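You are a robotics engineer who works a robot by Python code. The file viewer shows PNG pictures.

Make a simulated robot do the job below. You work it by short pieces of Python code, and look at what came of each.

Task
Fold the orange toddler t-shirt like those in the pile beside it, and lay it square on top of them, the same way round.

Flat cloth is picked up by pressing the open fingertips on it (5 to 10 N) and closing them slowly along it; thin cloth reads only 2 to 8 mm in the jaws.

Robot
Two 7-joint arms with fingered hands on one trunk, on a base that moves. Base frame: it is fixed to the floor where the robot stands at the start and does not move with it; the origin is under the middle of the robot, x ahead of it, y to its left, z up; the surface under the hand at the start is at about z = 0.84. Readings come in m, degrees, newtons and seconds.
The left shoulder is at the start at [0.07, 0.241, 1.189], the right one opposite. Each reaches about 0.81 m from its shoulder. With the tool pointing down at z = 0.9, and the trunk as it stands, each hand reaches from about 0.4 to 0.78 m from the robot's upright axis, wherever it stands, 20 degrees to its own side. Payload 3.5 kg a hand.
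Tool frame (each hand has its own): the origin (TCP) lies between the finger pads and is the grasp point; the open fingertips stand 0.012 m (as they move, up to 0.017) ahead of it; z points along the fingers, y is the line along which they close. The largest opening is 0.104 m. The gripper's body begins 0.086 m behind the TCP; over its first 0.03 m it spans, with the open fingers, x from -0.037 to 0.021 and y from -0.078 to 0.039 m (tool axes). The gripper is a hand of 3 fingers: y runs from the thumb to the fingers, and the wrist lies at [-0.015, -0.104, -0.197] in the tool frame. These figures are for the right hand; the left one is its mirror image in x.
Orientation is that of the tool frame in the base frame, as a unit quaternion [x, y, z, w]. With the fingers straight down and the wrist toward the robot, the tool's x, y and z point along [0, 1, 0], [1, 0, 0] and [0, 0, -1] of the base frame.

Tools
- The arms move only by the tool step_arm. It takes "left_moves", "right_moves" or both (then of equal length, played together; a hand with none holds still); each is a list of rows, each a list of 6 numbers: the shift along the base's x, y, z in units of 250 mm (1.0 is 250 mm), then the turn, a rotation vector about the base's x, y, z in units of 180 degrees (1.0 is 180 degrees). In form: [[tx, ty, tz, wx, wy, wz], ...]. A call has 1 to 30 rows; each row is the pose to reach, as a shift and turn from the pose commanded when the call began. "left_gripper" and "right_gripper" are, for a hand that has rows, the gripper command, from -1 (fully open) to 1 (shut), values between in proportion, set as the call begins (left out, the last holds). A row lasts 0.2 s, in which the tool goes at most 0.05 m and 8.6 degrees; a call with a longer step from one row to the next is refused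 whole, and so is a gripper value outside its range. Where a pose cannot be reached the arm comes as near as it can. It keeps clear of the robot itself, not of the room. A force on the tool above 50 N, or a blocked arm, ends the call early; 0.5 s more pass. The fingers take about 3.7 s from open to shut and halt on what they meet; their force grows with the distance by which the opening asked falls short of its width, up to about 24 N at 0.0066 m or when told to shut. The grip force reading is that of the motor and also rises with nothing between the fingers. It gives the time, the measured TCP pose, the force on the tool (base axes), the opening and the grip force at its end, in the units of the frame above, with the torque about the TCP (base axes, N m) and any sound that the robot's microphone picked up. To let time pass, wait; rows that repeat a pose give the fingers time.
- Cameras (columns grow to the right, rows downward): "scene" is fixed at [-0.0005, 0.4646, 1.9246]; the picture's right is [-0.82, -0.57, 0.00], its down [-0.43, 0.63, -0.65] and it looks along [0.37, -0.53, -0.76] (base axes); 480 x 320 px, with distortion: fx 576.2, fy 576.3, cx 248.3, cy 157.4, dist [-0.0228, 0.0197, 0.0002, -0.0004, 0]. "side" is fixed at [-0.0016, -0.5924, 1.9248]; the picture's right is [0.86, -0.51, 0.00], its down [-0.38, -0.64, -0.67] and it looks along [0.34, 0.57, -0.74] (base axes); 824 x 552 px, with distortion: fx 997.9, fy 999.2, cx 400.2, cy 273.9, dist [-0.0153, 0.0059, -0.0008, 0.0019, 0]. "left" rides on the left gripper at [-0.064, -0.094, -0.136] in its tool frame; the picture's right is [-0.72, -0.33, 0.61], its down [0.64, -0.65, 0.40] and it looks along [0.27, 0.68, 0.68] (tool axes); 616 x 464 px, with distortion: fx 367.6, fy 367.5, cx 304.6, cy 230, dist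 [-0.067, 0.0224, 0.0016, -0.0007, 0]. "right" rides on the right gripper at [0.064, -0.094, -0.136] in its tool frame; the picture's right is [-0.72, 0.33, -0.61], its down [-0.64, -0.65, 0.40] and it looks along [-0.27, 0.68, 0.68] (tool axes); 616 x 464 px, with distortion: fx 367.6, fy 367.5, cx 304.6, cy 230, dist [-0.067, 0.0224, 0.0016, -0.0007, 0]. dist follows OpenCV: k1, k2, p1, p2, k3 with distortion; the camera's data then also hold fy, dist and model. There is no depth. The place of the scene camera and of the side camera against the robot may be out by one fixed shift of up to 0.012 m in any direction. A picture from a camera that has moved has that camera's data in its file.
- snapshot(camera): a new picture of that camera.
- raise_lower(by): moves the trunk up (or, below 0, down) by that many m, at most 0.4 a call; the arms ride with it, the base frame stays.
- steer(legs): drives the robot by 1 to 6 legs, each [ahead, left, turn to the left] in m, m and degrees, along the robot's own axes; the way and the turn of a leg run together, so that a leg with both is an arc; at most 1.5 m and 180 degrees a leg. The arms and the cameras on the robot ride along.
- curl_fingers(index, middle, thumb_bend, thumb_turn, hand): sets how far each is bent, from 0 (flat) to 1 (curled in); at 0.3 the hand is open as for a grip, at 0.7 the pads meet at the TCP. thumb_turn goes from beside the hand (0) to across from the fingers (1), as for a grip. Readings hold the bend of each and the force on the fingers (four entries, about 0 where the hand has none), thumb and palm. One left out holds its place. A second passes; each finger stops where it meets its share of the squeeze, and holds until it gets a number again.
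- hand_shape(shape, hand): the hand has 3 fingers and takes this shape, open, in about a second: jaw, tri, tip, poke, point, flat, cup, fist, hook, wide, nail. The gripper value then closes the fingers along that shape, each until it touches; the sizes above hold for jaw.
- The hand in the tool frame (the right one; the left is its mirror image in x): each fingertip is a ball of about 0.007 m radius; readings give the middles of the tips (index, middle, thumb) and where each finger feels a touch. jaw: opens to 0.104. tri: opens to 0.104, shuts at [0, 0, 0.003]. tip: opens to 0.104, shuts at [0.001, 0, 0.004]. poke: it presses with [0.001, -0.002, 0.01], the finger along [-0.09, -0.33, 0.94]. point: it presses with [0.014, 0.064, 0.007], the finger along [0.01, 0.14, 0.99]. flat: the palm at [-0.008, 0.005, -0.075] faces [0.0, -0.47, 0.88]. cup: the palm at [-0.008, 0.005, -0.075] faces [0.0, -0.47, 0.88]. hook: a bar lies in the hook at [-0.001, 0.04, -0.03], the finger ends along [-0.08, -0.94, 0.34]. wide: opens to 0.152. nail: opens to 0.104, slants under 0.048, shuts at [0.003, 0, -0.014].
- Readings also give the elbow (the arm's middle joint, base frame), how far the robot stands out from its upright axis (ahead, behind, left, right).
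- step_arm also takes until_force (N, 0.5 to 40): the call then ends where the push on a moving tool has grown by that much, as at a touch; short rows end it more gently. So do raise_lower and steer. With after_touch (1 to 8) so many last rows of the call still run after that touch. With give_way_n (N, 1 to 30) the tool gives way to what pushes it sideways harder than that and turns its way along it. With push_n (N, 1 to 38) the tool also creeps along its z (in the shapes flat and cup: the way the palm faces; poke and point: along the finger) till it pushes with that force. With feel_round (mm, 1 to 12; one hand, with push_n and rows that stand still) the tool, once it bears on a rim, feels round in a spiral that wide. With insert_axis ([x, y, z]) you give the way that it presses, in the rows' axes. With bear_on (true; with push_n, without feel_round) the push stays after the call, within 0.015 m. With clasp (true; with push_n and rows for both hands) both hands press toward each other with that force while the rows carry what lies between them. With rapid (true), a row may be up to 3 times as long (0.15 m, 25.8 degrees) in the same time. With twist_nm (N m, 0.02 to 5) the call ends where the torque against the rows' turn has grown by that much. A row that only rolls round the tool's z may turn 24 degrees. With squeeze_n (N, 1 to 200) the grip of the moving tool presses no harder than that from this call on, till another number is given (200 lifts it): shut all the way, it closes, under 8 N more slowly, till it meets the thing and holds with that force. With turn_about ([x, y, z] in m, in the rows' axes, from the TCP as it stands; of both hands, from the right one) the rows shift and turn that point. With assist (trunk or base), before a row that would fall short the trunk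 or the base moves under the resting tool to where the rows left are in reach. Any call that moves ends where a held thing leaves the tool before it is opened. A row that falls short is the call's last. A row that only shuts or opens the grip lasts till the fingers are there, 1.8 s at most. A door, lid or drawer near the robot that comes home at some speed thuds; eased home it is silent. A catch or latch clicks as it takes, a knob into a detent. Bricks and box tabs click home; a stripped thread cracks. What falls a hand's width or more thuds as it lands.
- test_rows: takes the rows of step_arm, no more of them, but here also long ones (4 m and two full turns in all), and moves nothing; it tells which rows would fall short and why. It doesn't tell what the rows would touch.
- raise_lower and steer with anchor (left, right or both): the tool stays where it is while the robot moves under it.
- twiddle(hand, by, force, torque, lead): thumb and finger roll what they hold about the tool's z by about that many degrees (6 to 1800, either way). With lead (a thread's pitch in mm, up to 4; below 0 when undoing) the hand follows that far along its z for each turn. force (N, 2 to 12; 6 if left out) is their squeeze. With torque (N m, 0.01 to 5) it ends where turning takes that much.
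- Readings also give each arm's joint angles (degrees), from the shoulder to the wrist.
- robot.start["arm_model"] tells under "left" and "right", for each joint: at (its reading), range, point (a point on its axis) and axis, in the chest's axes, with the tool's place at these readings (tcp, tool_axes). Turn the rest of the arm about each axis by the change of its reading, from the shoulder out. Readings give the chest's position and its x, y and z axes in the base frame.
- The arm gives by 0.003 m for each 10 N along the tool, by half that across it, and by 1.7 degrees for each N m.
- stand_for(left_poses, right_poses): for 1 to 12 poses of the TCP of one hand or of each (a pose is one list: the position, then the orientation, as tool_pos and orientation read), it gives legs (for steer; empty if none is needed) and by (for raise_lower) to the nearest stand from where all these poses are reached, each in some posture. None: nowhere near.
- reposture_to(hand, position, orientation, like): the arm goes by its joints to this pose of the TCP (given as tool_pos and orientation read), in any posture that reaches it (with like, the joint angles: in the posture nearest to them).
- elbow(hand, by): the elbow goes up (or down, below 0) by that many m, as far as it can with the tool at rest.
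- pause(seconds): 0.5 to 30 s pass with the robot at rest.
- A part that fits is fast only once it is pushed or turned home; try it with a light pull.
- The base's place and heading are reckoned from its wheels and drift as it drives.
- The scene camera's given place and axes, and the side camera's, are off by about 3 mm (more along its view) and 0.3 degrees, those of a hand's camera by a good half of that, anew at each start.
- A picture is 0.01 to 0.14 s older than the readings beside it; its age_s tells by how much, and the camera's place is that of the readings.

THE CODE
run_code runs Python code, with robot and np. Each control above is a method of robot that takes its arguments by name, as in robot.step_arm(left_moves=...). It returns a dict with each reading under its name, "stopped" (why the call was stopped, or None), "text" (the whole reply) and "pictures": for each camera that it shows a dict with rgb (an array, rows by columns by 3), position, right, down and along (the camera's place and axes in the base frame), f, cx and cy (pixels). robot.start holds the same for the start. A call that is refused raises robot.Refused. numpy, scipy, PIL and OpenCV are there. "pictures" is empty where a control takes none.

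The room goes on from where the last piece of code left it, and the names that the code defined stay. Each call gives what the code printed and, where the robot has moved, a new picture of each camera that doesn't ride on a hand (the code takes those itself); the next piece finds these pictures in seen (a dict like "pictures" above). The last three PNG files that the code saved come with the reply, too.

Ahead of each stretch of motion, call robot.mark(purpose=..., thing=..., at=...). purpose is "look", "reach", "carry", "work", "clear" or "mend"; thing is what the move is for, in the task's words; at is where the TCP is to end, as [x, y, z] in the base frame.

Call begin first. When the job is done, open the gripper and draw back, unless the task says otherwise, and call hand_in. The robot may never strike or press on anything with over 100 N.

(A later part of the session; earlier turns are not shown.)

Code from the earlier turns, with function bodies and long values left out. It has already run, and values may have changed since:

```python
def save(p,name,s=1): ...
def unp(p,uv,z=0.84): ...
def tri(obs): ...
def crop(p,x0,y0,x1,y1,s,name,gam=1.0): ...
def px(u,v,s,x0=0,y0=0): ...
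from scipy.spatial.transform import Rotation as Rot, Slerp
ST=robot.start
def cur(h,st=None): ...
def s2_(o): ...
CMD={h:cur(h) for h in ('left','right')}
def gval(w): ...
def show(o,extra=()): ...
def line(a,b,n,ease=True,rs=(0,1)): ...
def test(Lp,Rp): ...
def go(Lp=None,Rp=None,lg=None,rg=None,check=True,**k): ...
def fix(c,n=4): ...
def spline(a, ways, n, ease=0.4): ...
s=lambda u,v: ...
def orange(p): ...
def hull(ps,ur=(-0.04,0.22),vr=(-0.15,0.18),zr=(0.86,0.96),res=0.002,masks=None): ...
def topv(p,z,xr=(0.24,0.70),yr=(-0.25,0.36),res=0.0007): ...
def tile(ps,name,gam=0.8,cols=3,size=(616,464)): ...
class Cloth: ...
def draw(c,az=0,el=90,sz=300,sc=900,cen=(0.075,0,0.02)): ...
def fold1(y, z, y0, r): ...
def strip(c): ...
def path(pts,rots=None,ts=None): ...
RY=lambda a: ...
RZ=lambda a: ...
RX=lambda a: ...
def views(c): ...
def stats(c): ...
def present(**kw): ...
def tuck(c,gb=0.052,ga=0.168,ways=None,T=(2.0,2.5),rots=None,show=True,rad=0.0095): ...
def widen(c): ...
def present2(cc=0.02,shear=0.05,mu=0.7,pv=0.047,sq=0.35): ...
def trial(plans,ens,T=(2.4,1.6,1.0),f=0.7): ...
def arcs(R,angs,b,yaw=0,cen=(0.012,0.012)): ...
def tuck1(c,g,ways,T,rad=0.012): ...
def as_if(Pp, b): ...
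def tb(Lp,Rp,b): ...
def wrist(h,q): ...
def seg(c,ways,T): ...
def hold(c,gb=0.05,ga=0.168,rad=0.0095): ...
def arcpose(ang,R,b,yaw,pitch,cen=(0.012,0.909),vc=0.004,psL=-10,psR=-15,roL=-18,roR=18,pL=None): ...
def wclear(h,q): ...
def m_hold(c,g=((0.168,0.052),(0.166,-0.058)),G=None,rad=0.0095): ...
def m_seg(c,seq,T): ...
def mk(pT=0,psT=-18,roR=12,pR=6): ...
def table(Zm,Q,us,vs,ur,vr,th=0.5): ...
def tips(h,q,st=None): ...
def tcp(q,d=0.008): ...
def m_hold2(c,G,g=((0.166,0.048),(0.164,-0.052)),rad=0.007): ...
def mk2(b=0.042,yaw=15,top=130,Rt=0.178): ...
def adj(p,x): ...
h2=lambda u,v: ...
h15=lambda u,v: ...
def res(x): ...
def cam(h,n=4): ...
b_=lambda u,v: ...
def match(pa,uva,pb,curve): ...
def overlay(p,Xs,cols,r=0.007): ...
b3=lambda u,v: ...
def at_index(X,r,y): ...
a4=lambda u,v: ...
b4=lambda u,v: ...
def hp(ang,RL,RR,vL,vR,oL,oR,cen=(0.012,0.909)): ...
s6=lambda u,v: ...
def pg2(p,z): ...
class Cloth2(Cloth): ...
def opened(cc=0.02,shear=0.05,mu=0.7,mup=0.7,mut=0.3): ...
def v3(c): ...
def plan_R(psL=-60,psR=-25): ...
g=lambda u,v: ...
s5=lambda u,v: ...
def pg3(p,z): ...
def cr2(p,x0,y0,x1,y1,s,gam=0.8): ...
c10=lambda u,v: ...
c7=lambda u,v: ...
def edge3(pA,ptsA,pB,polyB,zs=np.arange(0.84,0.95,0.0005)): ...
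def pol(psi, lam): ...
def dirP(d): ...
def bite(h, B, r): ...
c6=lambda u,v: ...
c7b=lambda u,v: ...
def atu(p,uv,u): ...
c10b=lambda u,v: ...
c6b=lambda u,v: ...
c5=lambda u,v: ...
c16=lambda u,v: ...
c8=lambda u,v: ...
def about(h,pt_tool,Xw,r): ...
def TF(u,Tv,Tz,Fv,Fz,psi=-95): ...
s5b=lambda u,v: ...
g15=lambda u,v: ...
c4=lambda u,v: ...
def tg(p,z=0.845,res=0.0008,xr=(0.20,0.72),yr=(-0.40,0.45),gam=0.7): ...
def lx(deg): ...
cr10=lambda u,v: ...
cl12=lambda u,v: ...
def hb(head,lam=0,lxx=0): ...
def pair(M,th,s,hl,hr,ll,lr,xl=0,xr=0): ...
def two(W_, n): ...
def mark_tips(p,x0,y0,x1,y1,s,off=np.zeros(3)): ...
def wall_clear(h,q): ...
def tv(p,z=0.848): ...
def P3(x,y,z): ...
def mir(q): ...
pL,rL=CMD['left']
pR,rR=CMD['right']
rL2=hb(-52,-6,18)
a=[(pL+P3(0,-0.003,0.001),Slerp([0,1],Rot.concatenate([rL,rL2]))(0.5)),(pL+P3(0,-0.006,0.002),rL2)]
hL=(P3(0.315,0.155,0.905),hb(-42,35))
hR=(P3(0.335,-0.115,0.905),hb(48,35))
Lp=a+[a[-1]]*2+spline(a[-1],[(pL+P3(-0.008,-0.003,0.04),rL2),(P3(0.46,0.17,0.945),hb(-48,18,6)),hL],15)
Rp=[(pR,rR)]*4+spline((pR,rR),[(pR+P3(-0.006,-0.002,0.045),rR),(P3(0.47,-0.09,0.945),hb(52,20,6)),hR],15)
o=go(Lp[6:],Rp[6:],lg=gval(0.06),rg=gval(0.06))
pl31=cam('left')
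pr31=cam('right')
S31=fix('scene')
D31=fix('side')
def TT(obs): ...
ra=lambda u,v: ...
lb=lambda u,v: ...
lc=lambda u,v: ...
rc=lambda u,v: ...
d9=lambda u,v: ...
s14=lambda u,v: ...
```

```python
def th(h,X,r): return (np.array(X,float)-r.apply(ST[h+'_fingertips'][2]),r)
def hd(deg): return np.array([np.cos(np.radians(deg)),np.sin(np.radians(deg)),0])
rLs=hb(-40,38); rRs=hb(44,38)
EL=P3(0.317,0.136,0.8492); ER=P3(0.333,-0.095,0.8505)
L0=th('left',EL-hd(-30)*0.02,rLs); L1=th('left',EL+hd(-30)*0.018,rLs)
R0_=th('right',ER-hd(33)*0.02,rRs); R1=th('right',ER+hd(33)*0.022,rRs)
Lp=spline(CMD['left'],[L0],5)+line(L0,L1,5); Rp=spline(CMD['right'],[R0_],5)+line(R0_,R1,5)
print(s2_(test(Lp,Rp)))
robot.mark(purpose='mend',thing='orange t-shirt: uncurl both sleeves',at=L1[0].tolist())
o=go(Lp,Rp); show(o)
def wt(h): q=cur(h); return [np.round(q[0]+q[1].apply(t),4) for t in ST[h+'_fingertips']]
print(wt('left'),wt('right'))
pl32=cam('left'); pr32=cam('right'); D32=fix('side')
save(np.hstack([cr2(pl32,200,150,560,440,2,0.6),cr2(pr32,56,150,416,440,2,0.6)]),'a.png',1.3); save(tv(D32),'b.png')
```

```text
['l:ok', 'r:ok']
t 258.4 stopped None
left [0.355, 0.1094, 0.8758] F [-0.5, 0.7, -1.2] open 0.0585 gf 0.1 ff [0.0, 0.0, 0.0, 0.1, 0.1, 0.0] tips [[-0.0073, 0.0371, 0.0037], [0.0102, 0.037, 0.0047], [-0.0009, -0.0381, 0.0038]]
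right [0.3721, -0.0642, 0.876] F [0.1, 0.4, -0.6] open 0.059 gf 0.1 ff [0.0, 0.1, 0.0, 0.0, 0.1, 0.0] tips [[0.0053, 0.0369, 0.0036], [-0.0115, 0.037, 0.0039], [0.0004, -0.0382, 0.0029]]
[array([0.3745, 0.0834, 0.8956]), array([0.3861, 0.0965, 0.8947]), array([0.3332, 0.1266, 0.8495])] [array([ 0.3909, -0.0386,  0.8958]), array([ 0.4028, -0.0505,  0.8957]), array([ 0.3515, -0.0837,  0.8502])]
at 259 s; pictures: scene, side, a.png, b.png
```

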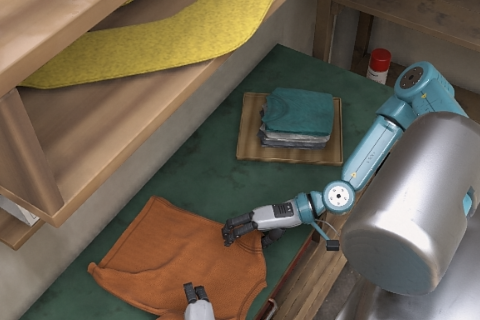

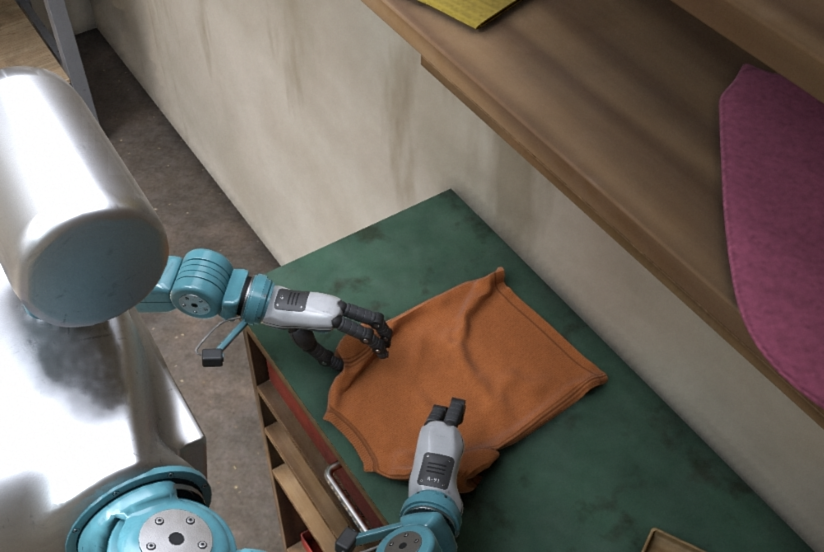

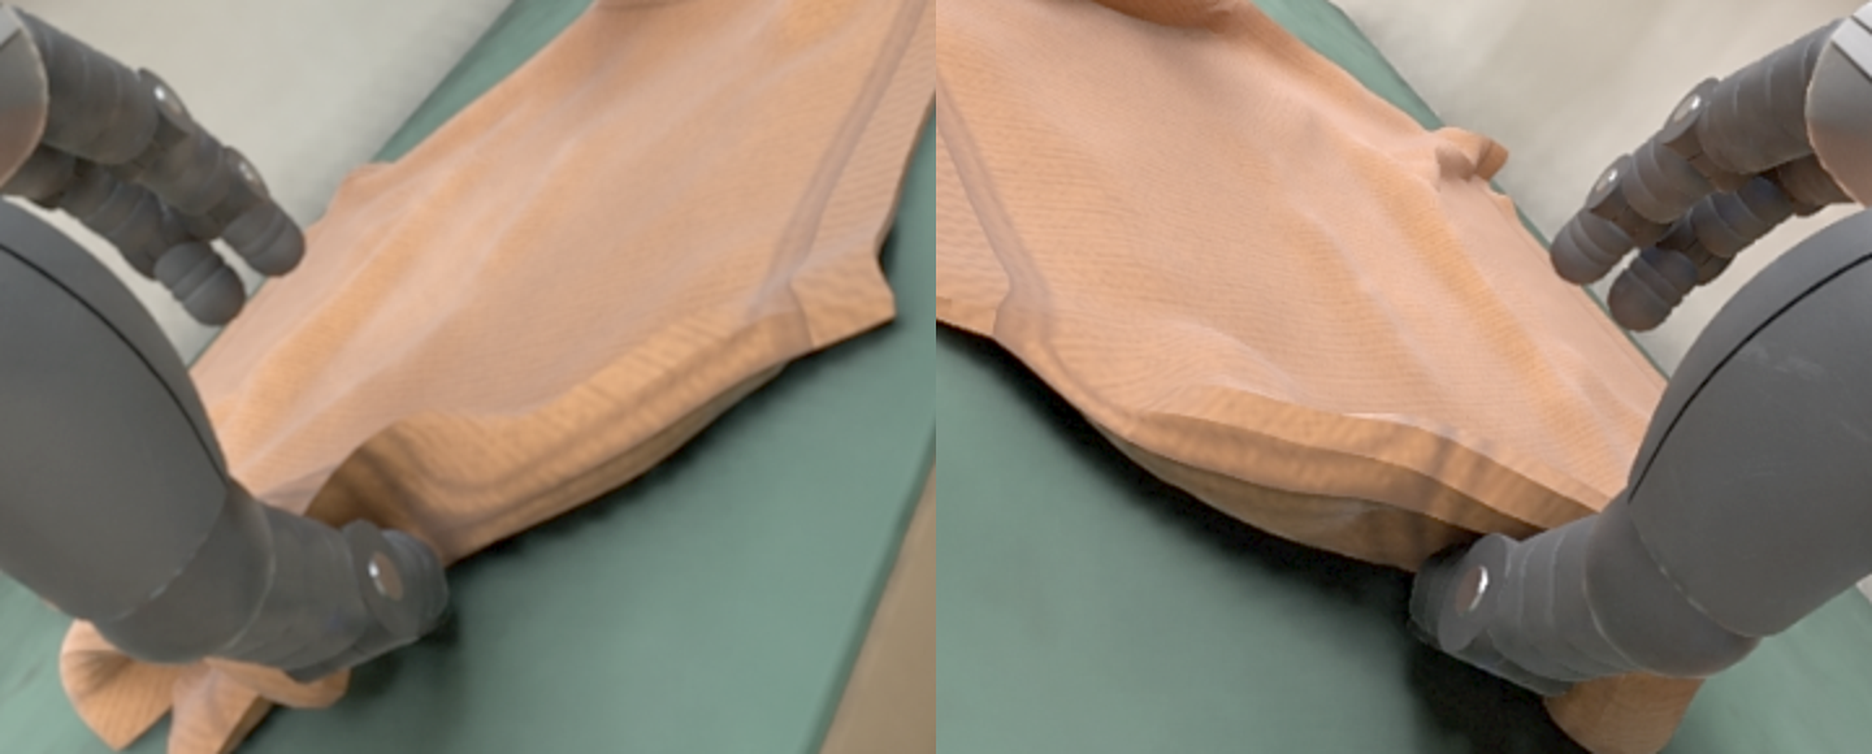

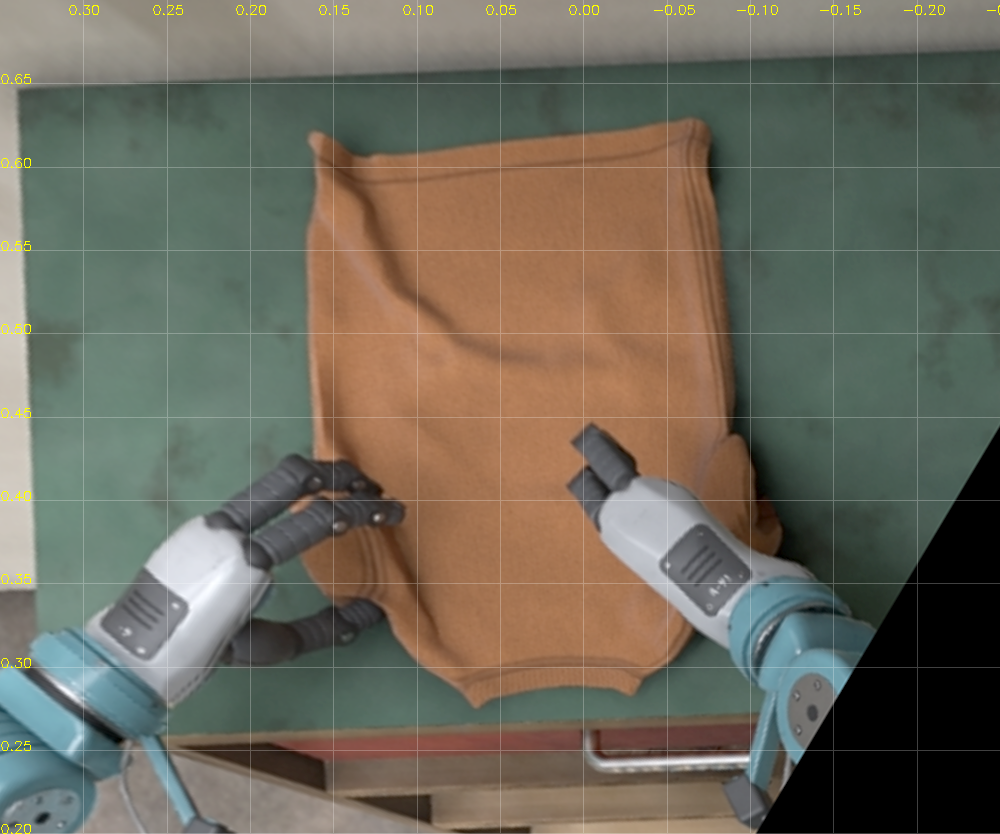

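```python
crop(pl32,150,330,460,464,6,'a.png',0.6); crop(pr32,160,330,470,464,6,'b.png',0.5)
S32=fix('scene'); crop(D32,300,290,400,390,10,'c.png',0.6)
```

```text
at 259 s; pictures: a.png, b.png, c.png
```

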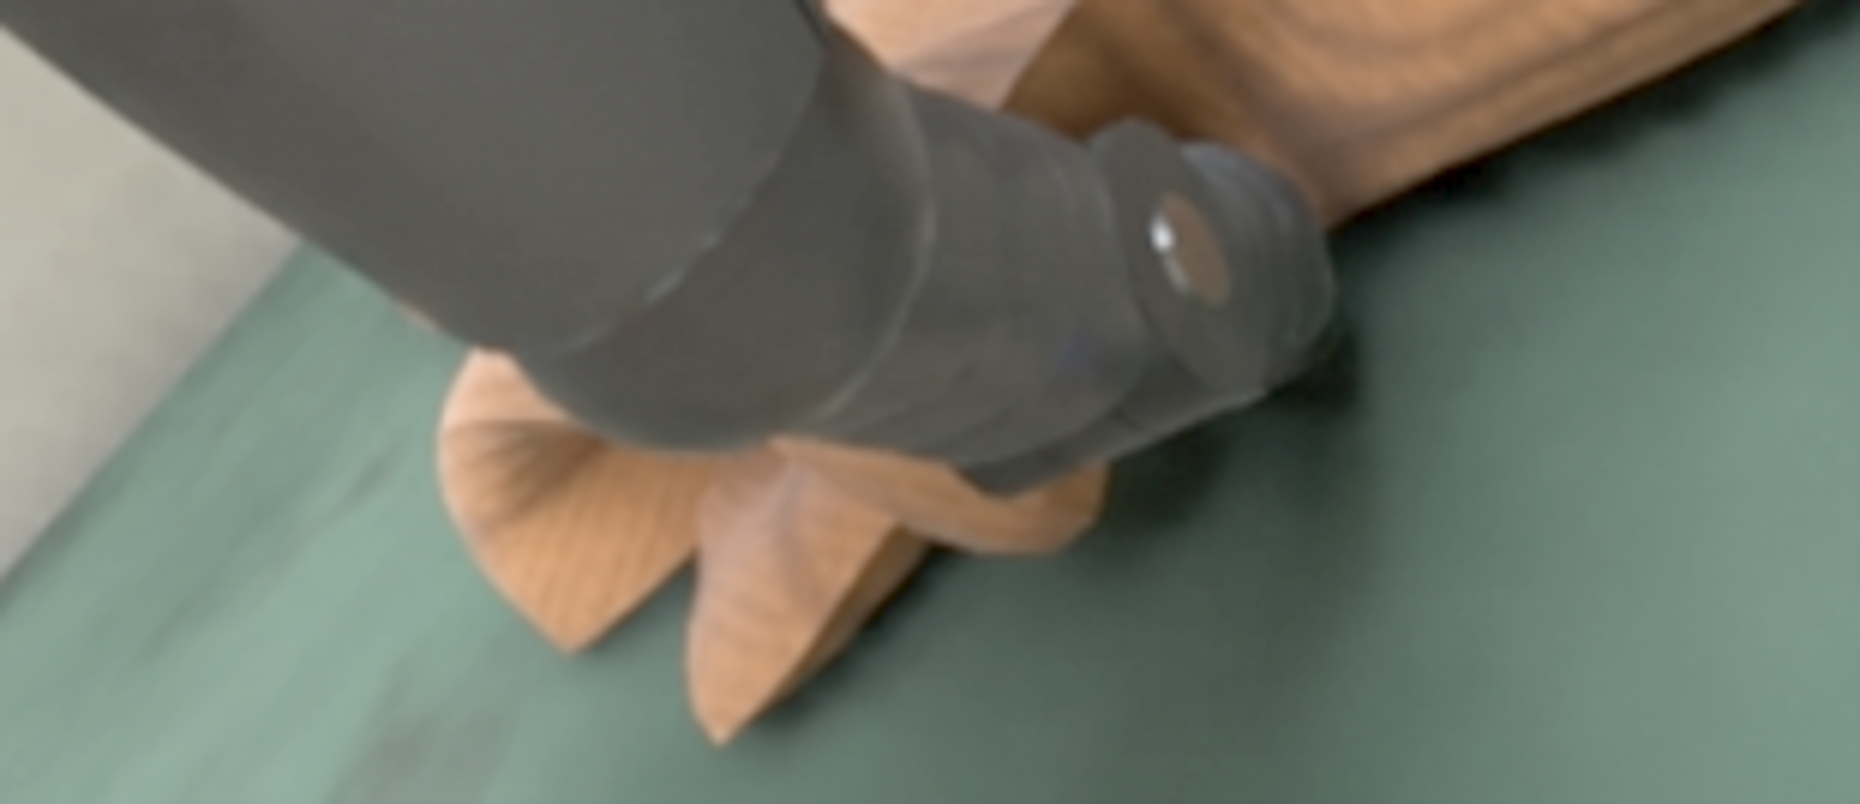

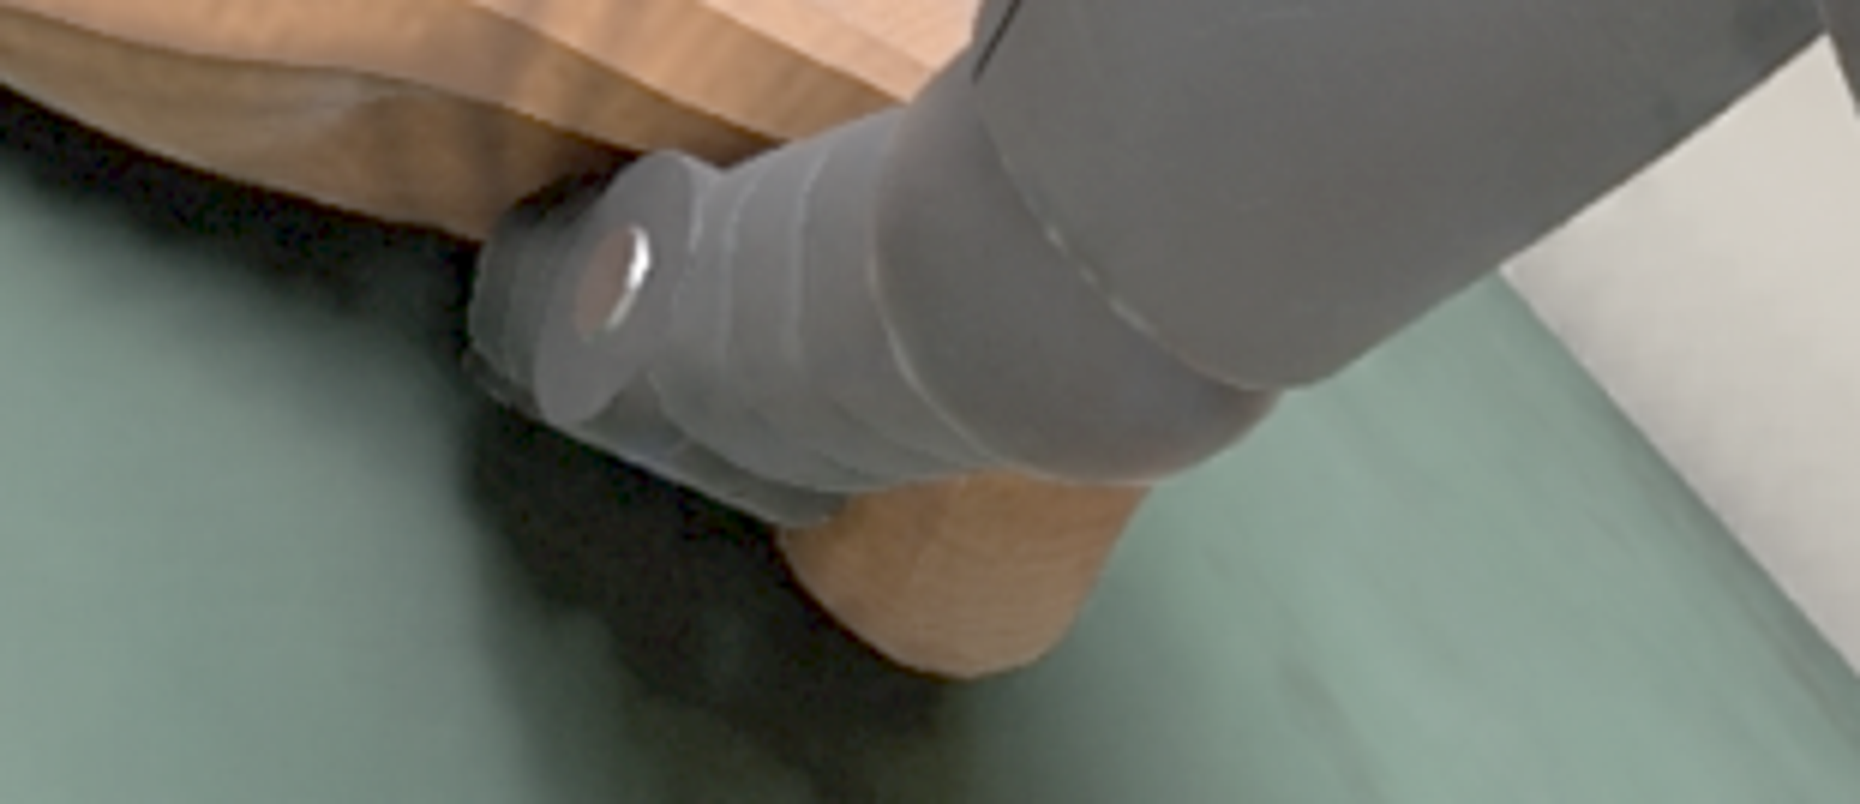

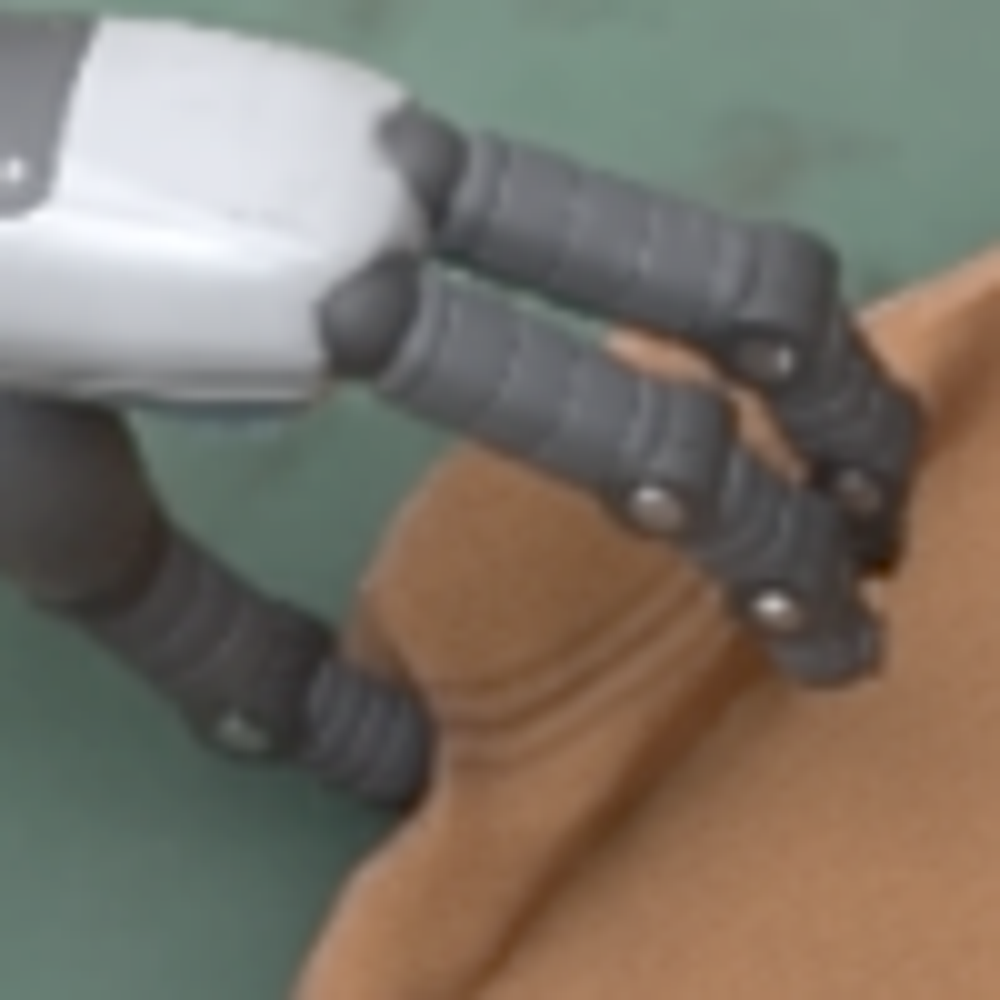

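```python
la=lambda u,v: px(u,v,6,150,330); rb=lambda u,v: px(u,v,6,160,330)
print(pl32['position'],pr32['position'])
for nm,q in (('tip1',(720,745)),('tip2',(570,655)),('bulge',(1050,550)),('far top',(440,440)),('mid',(790,470))):
    print(nm,[np.round(unp(pl32,la(*q),z)[0],3) for z in (0.843,0.855,0.867)])
for nm,q in (('bottom',(970,678)),('near',(780,540)),('far',(1140,500))):
    print(nm,[np.round(unp(pr32,rb(*q),z)[0],3) for z in (0.843,0.855)])
d12=lambda u,v: px(u,v,12,440,430)
for q in ((505,555),(410,725),(310,762)): print([np.round(unp(D31,d12(*q),z)[0],3) for z in (0.843,0.855)])
```

```text
[0.1903 0.162  0.924 ] [ 0.211  -0.1272  0.9248]
tip1 [array([0.365, 0.172, 0.843]), array([0.339, 0.171, 0.855]), array([0.313, 0.169, 0.867])]
tip2 [array([0.4  , 0.177, 0.843]), array([0.369, 0.175, 0.855]), array([0.338, 0.172, 0.867])]
bulge [array([0.341, 0.148, 0.843]), array([0.318, 0.15 , 0.855]), array([0.296, 0.152, 0.867])]
far top [array([0.479, 0.174, 0.843]), array([0.436, 0.172, 0.855]), array([0.393, 0.171, 0.867])]
mid [array([0.386, 0.153, 0.843]), array([0.357, 0.155, 0.855]), array([0.328, 0.156, 0.867])]
bottom [array([ 0.38 , -0.117,  0.843]), array([ 0.356, -0.118,  0.855])]
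near [array([ 0.368, -0.102,  0.843]), array([ 0.345, -0.106,  0.855])]
far [array([ 0.432, -0.112,  0.843]), array([ 0.4  , -0.114,  0.855])]
[array([ 0.405, -0.106,  0.843]), array([ 0.4  , -0.112,  0.855])]
[array([ 0.385, -0.117,  0.843]), array([ 0.381, -0.123,  0.855])]
[array([ 0.374, -0.116,  0.843]), array([ 0.37 , -0.121,  0.855])]
at 259 s; pictures: none, as the robot has not moved
```

```python
rLe=hb(-44,38); rRe=hb(48,38)
WL=[th('left',P3(0.347,0.140,0.8495),rLs),th('left',P3(0.366,0.175,0.853),rLs),th('left',P3(0.380,0.215,0.853),rLe),th('left',P3(0.386,0.255,0.852),rLe)]
WR=[th('right',P3(0.372,-0.088,0.851),rRs),th('right',P3(0.392,-0.122,0.856),rRs),th('right',P3(0.412,-0.165,0.856),rRe),th('right',P3(0.424,-0.205,0.853),rRe)]
Lp,Rp=two(list(zip(WL,WR)),14)
o=go(Lp,Rp); show(o)
pl33=cam('left'); pr33=cam('right'); D33=fix('side'); S33=fix('scene')
save(np.hstack([pl33['rgb'],pr33['rgb']]),'a.png',1.5); save(tv(D33),'b.png'); save(tv(S33),'c.png')
```

```text
t 262.9 stopped None
left [0.4069, 0.2361, 0.878] F [0.2, -0.1, -1.5] open 0.0585 gf 0.1 ff [0.0, 0.0, 0.0, 0.0, 0.1, 0.0] tips [[-0.0073, 0.0371, 0.0037], [0.0102, 0.037, 0.0047], [-0.0009, -0.0381, 0.0038]]
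right [0.4433, -0.1845, 0.8787] F [0.4, 0.2, -0.3] open 0.059 gf 0.0 ff [0.0, 0.0, 0.0, 0.0, 0.0, 0.1] tips [[0.0053, 0.0369, 0.0036], [-0.0115, 0.037, 0.0039], [0.0004, -0.0382, 0.0029]]
at 263 s; pictures: scene, side, a.png, b.png, c.png
```

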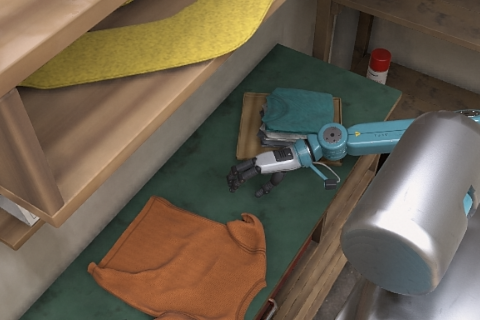

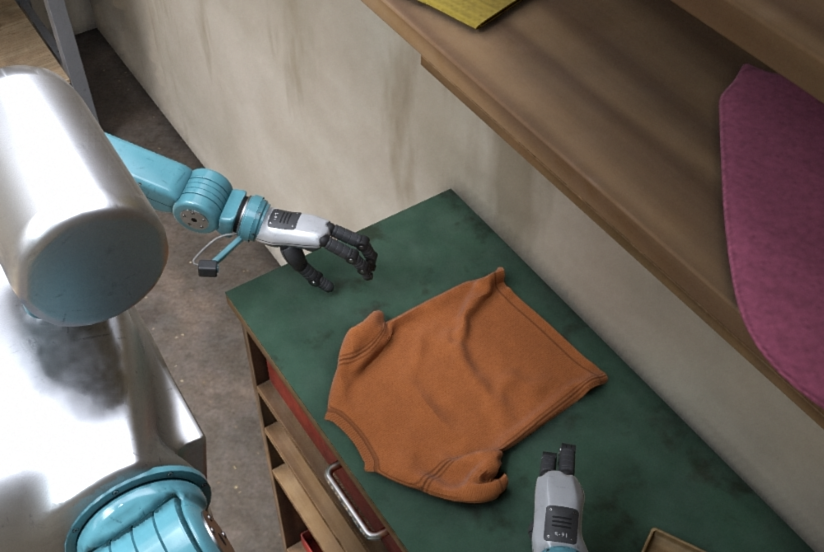

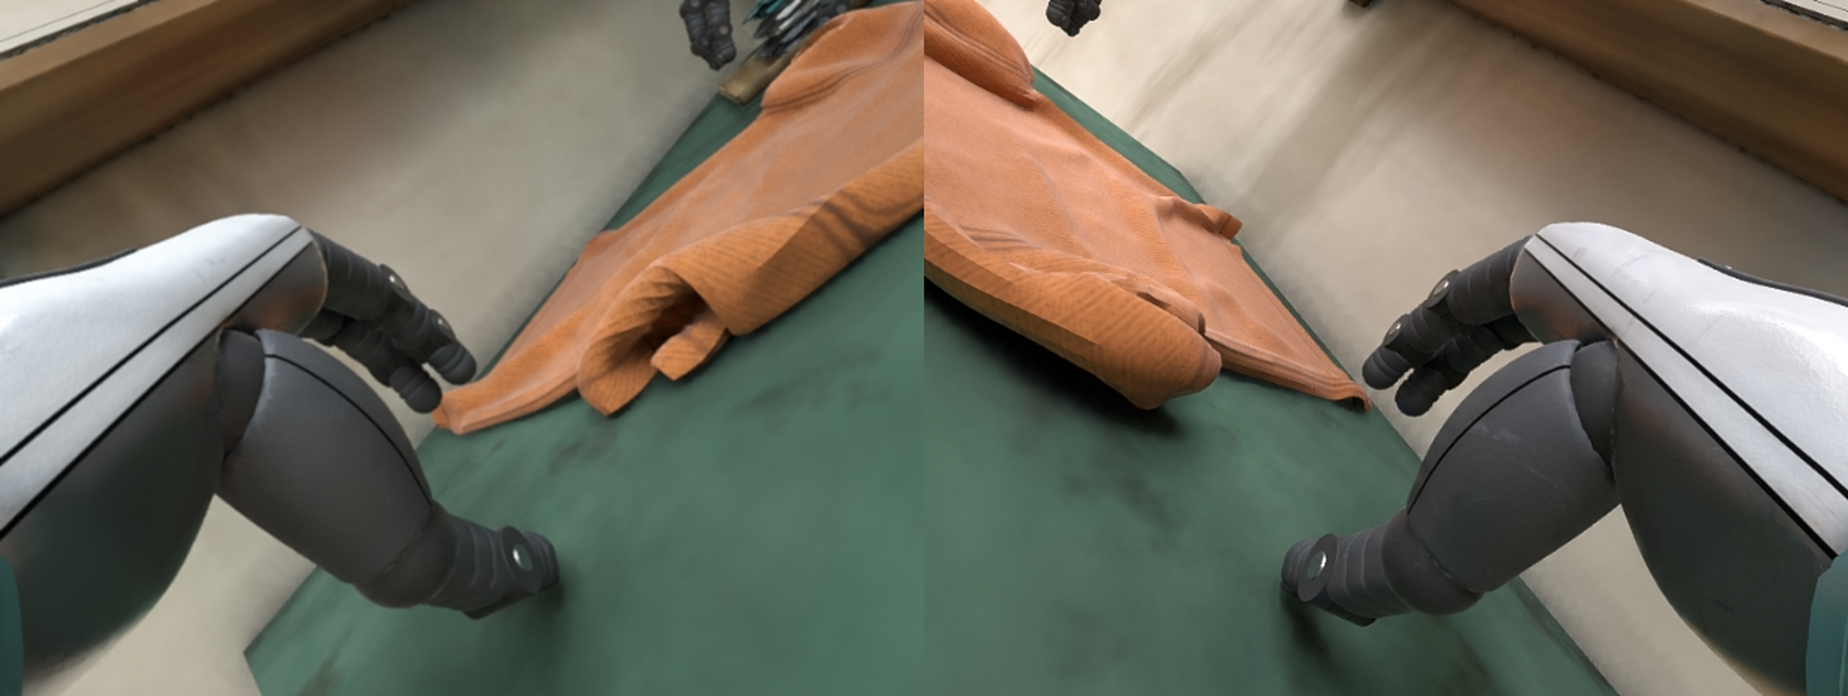

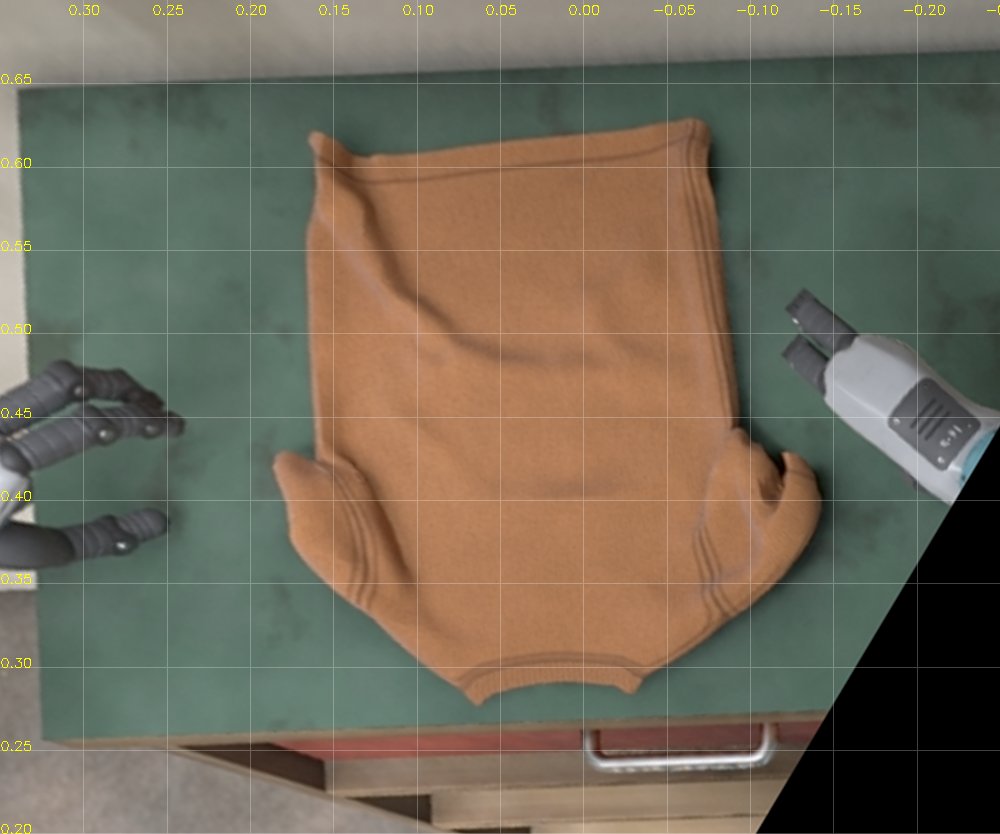

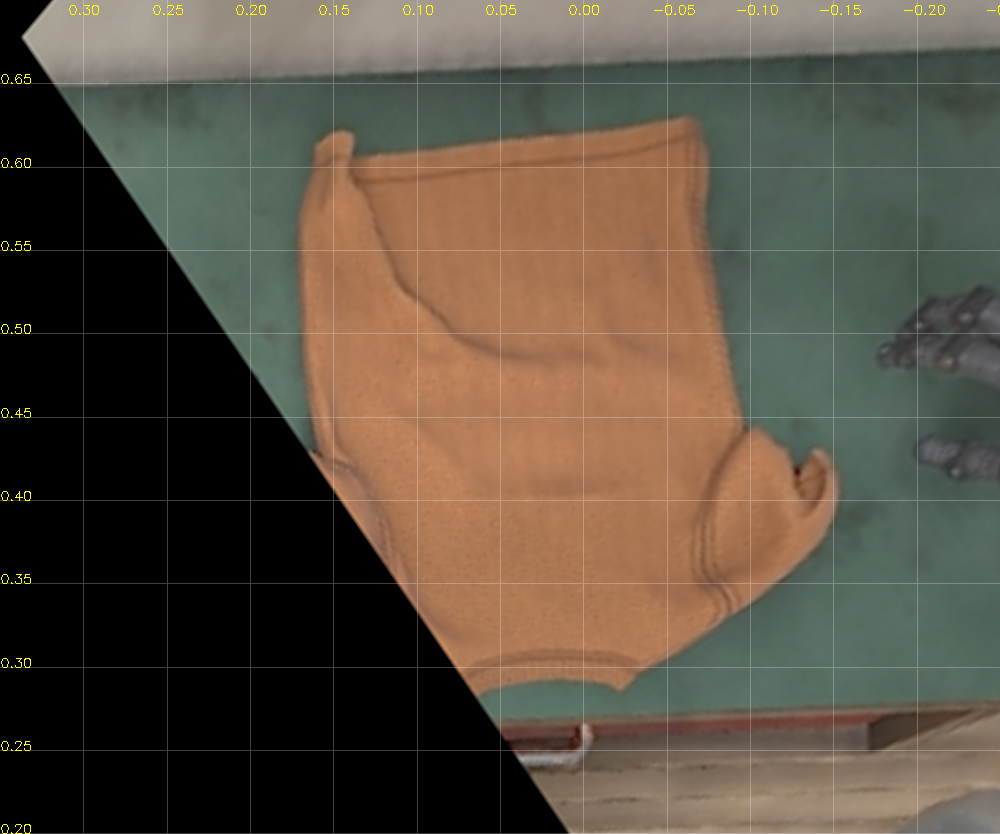

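```python
crop(pl33,370,130,570,290,7,'a.png',0.6); crop(pr33,40,140,220,290,7,'b.png',0.6)
save(np.hstack([cr2(D33,425,435,520,515,9,0.6),cr2(D33,325,300,420,380,9,0.6)]),'c.png')
```

```text
at 263 s; pictures: a.png, b.png, c.png
```

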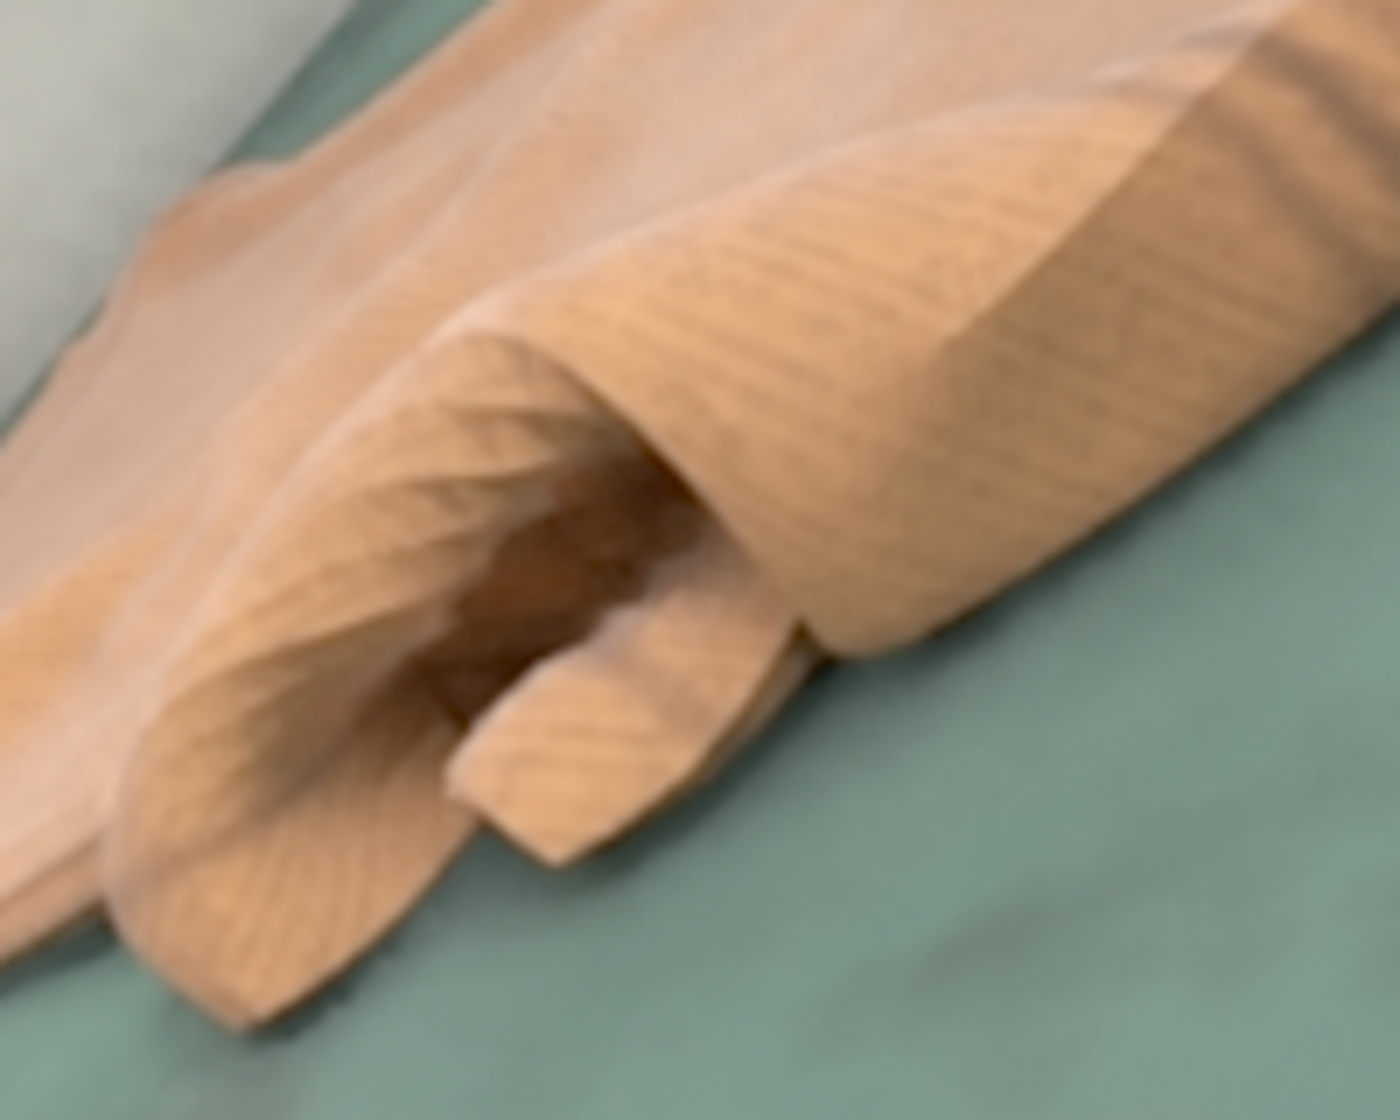

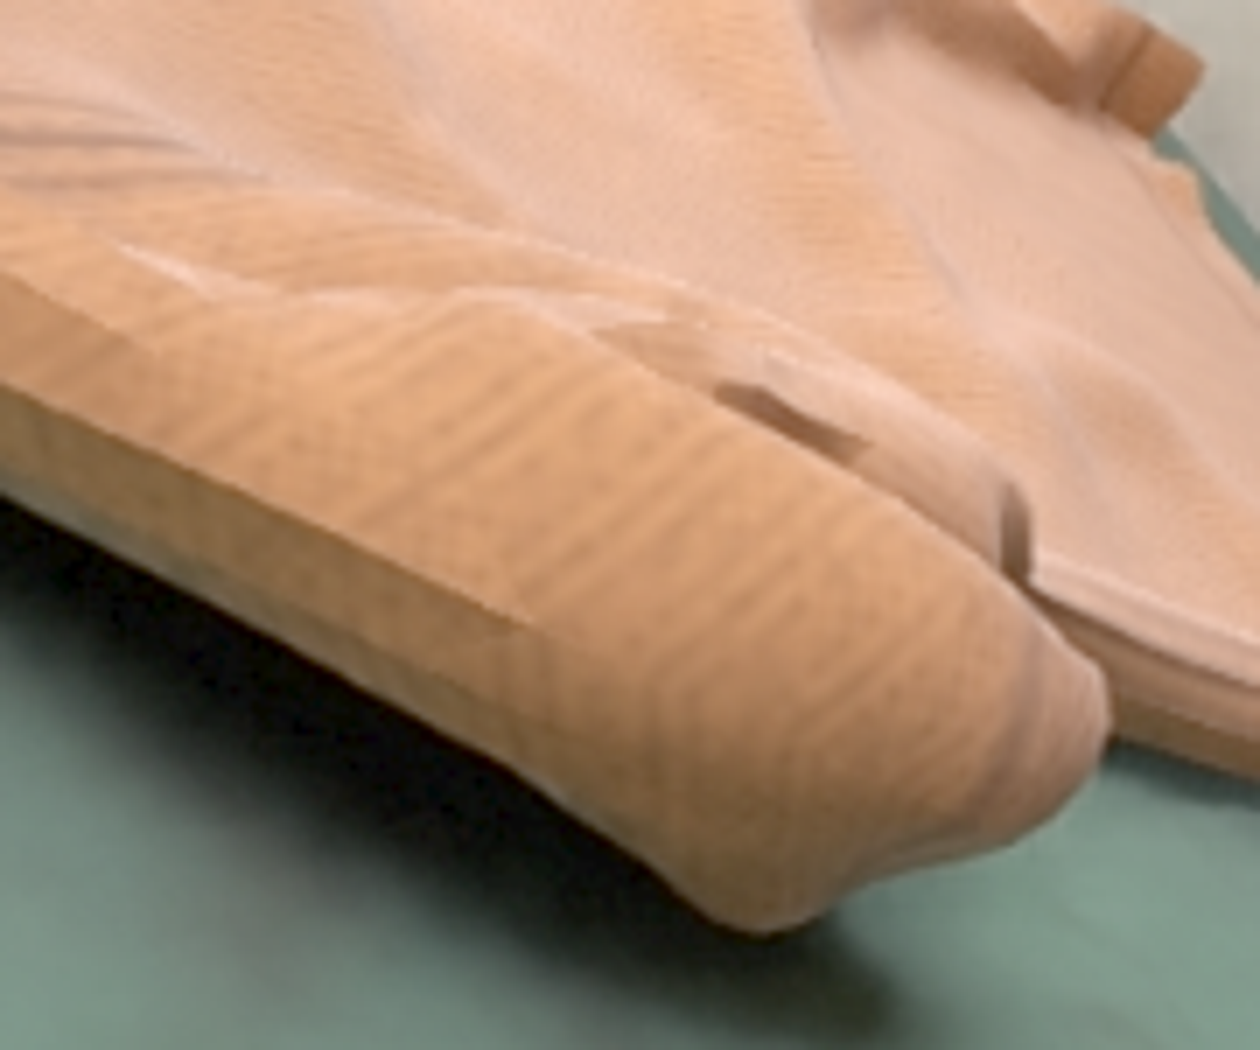

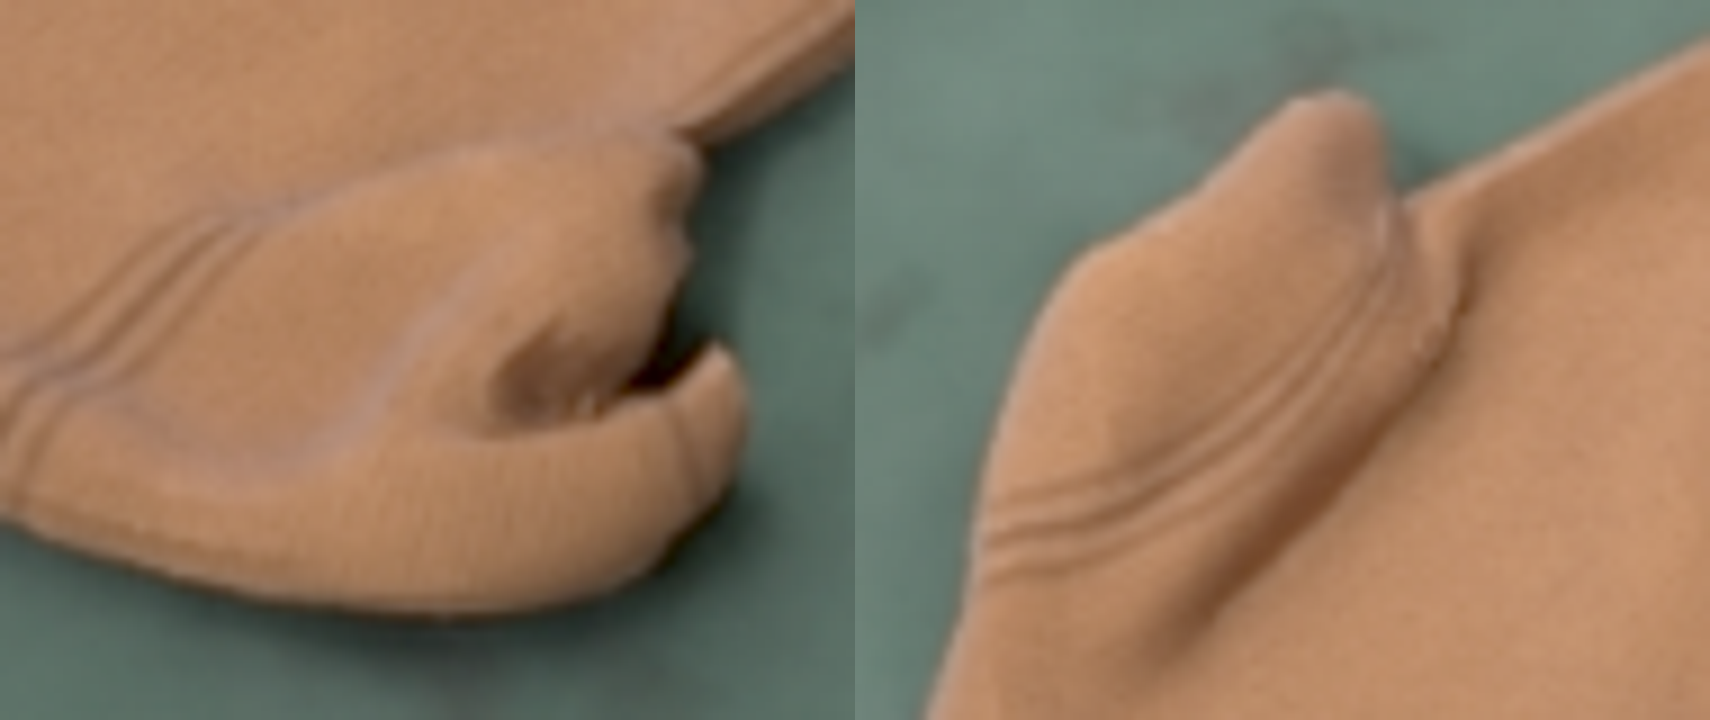

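```python
l7=lambda u,v: px(u,v,7,370,130); r7=lambda u,v: px(u,v,7,40,140)
dR=lambda u,v: px(u,v,9,425,435); dL=lambda u,v: px(u-855,v,9,325,300)
print(pl33['position'],pr33['position'])
for nm,q in (('tip',(555,862)),('tip far corner',(447,775)),('far lobe',(245,1028)),('near bulge',(860,657)),('flap root',(800,625)),('flap inner',(600,640))):
    print(nm,[np.round(unp(pl33,l7(*q),z)[0],3) for z in (0.843,0.85,0.857)])
print('dome top',TT([(pl33,l7(480,335)),(D33,dL(1085,255))]))
print('dome far',TT([(pl33,l7(125,760)),(D33,dL(1320,95))]))
crop(S33,222,200,272,250,18,'a.png',0.7)
print('horn end',TT([(pr33,r7(1105,700)),(D33,dR(718,345))]))
print('horn stitch',TT([(pr33,r7(1022,700)),(D33,dR(680,440))]))
print('horn low',TT([(pr33,r7(765,935)),(D33,dR(640,585))]), np.round(unp(pr33,r7(765,935),0.845)[0],3))
```

```text
[0.2463 0.3    0.9259] [ 0.2871 -0.2585  0.9275]
tip [array([0.385, 0.172, 0.843]), array([0.373, 0.183, 0.85 ]), array([0.361, 0.194, 0.857])]
tip far corner [array([0.407, 0.154, 0.843]), array([0.393, 0.167, 0.85 ]), array([0.379, 0.179, 0.857])]
far lobe [array([0.412, 0.184, 0.843]), array([0.398, 0.194, 0.85 ]), array([0.384, 0.203, 0.857])]
near bulge [array([0.364, 0.157, 0.843]), array([0.354, 0.169, 0.85 ]), array([0.344, 0.181, 0.857])]
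flap root [array([0.372, 0.149, 0.843]), array([0.361, 0.162, 0.85 ]), array([0.351, 0.175, 0.857])]
flap inner [array([0.396, 0.141, 0.843]), array([0.384, 0.154, 0.85 ]), array([0.371, 0.168, 0.857])]
dome top (array([0.3688, 0.1567, 0.8768]), array([0.0019, 0.0019]))
dome far (array([0.4166, 0.1721, 0.8643]), array([0.0011, 0.0011]))
horn end (array([ 0.423 , -0.1274,  0.864 ]), array([0.0011, 0.0011]))
horn stitch (array([ 0.409 , -0.1365,  0.8657]), array([0., 0.]))
horn low (array([ 0.3994, -0.1432,  0.8466]), array([0.0002, 0.0002])) [ 0.401 -0.141  0.845]
at 263 s; pictures: a.png
```

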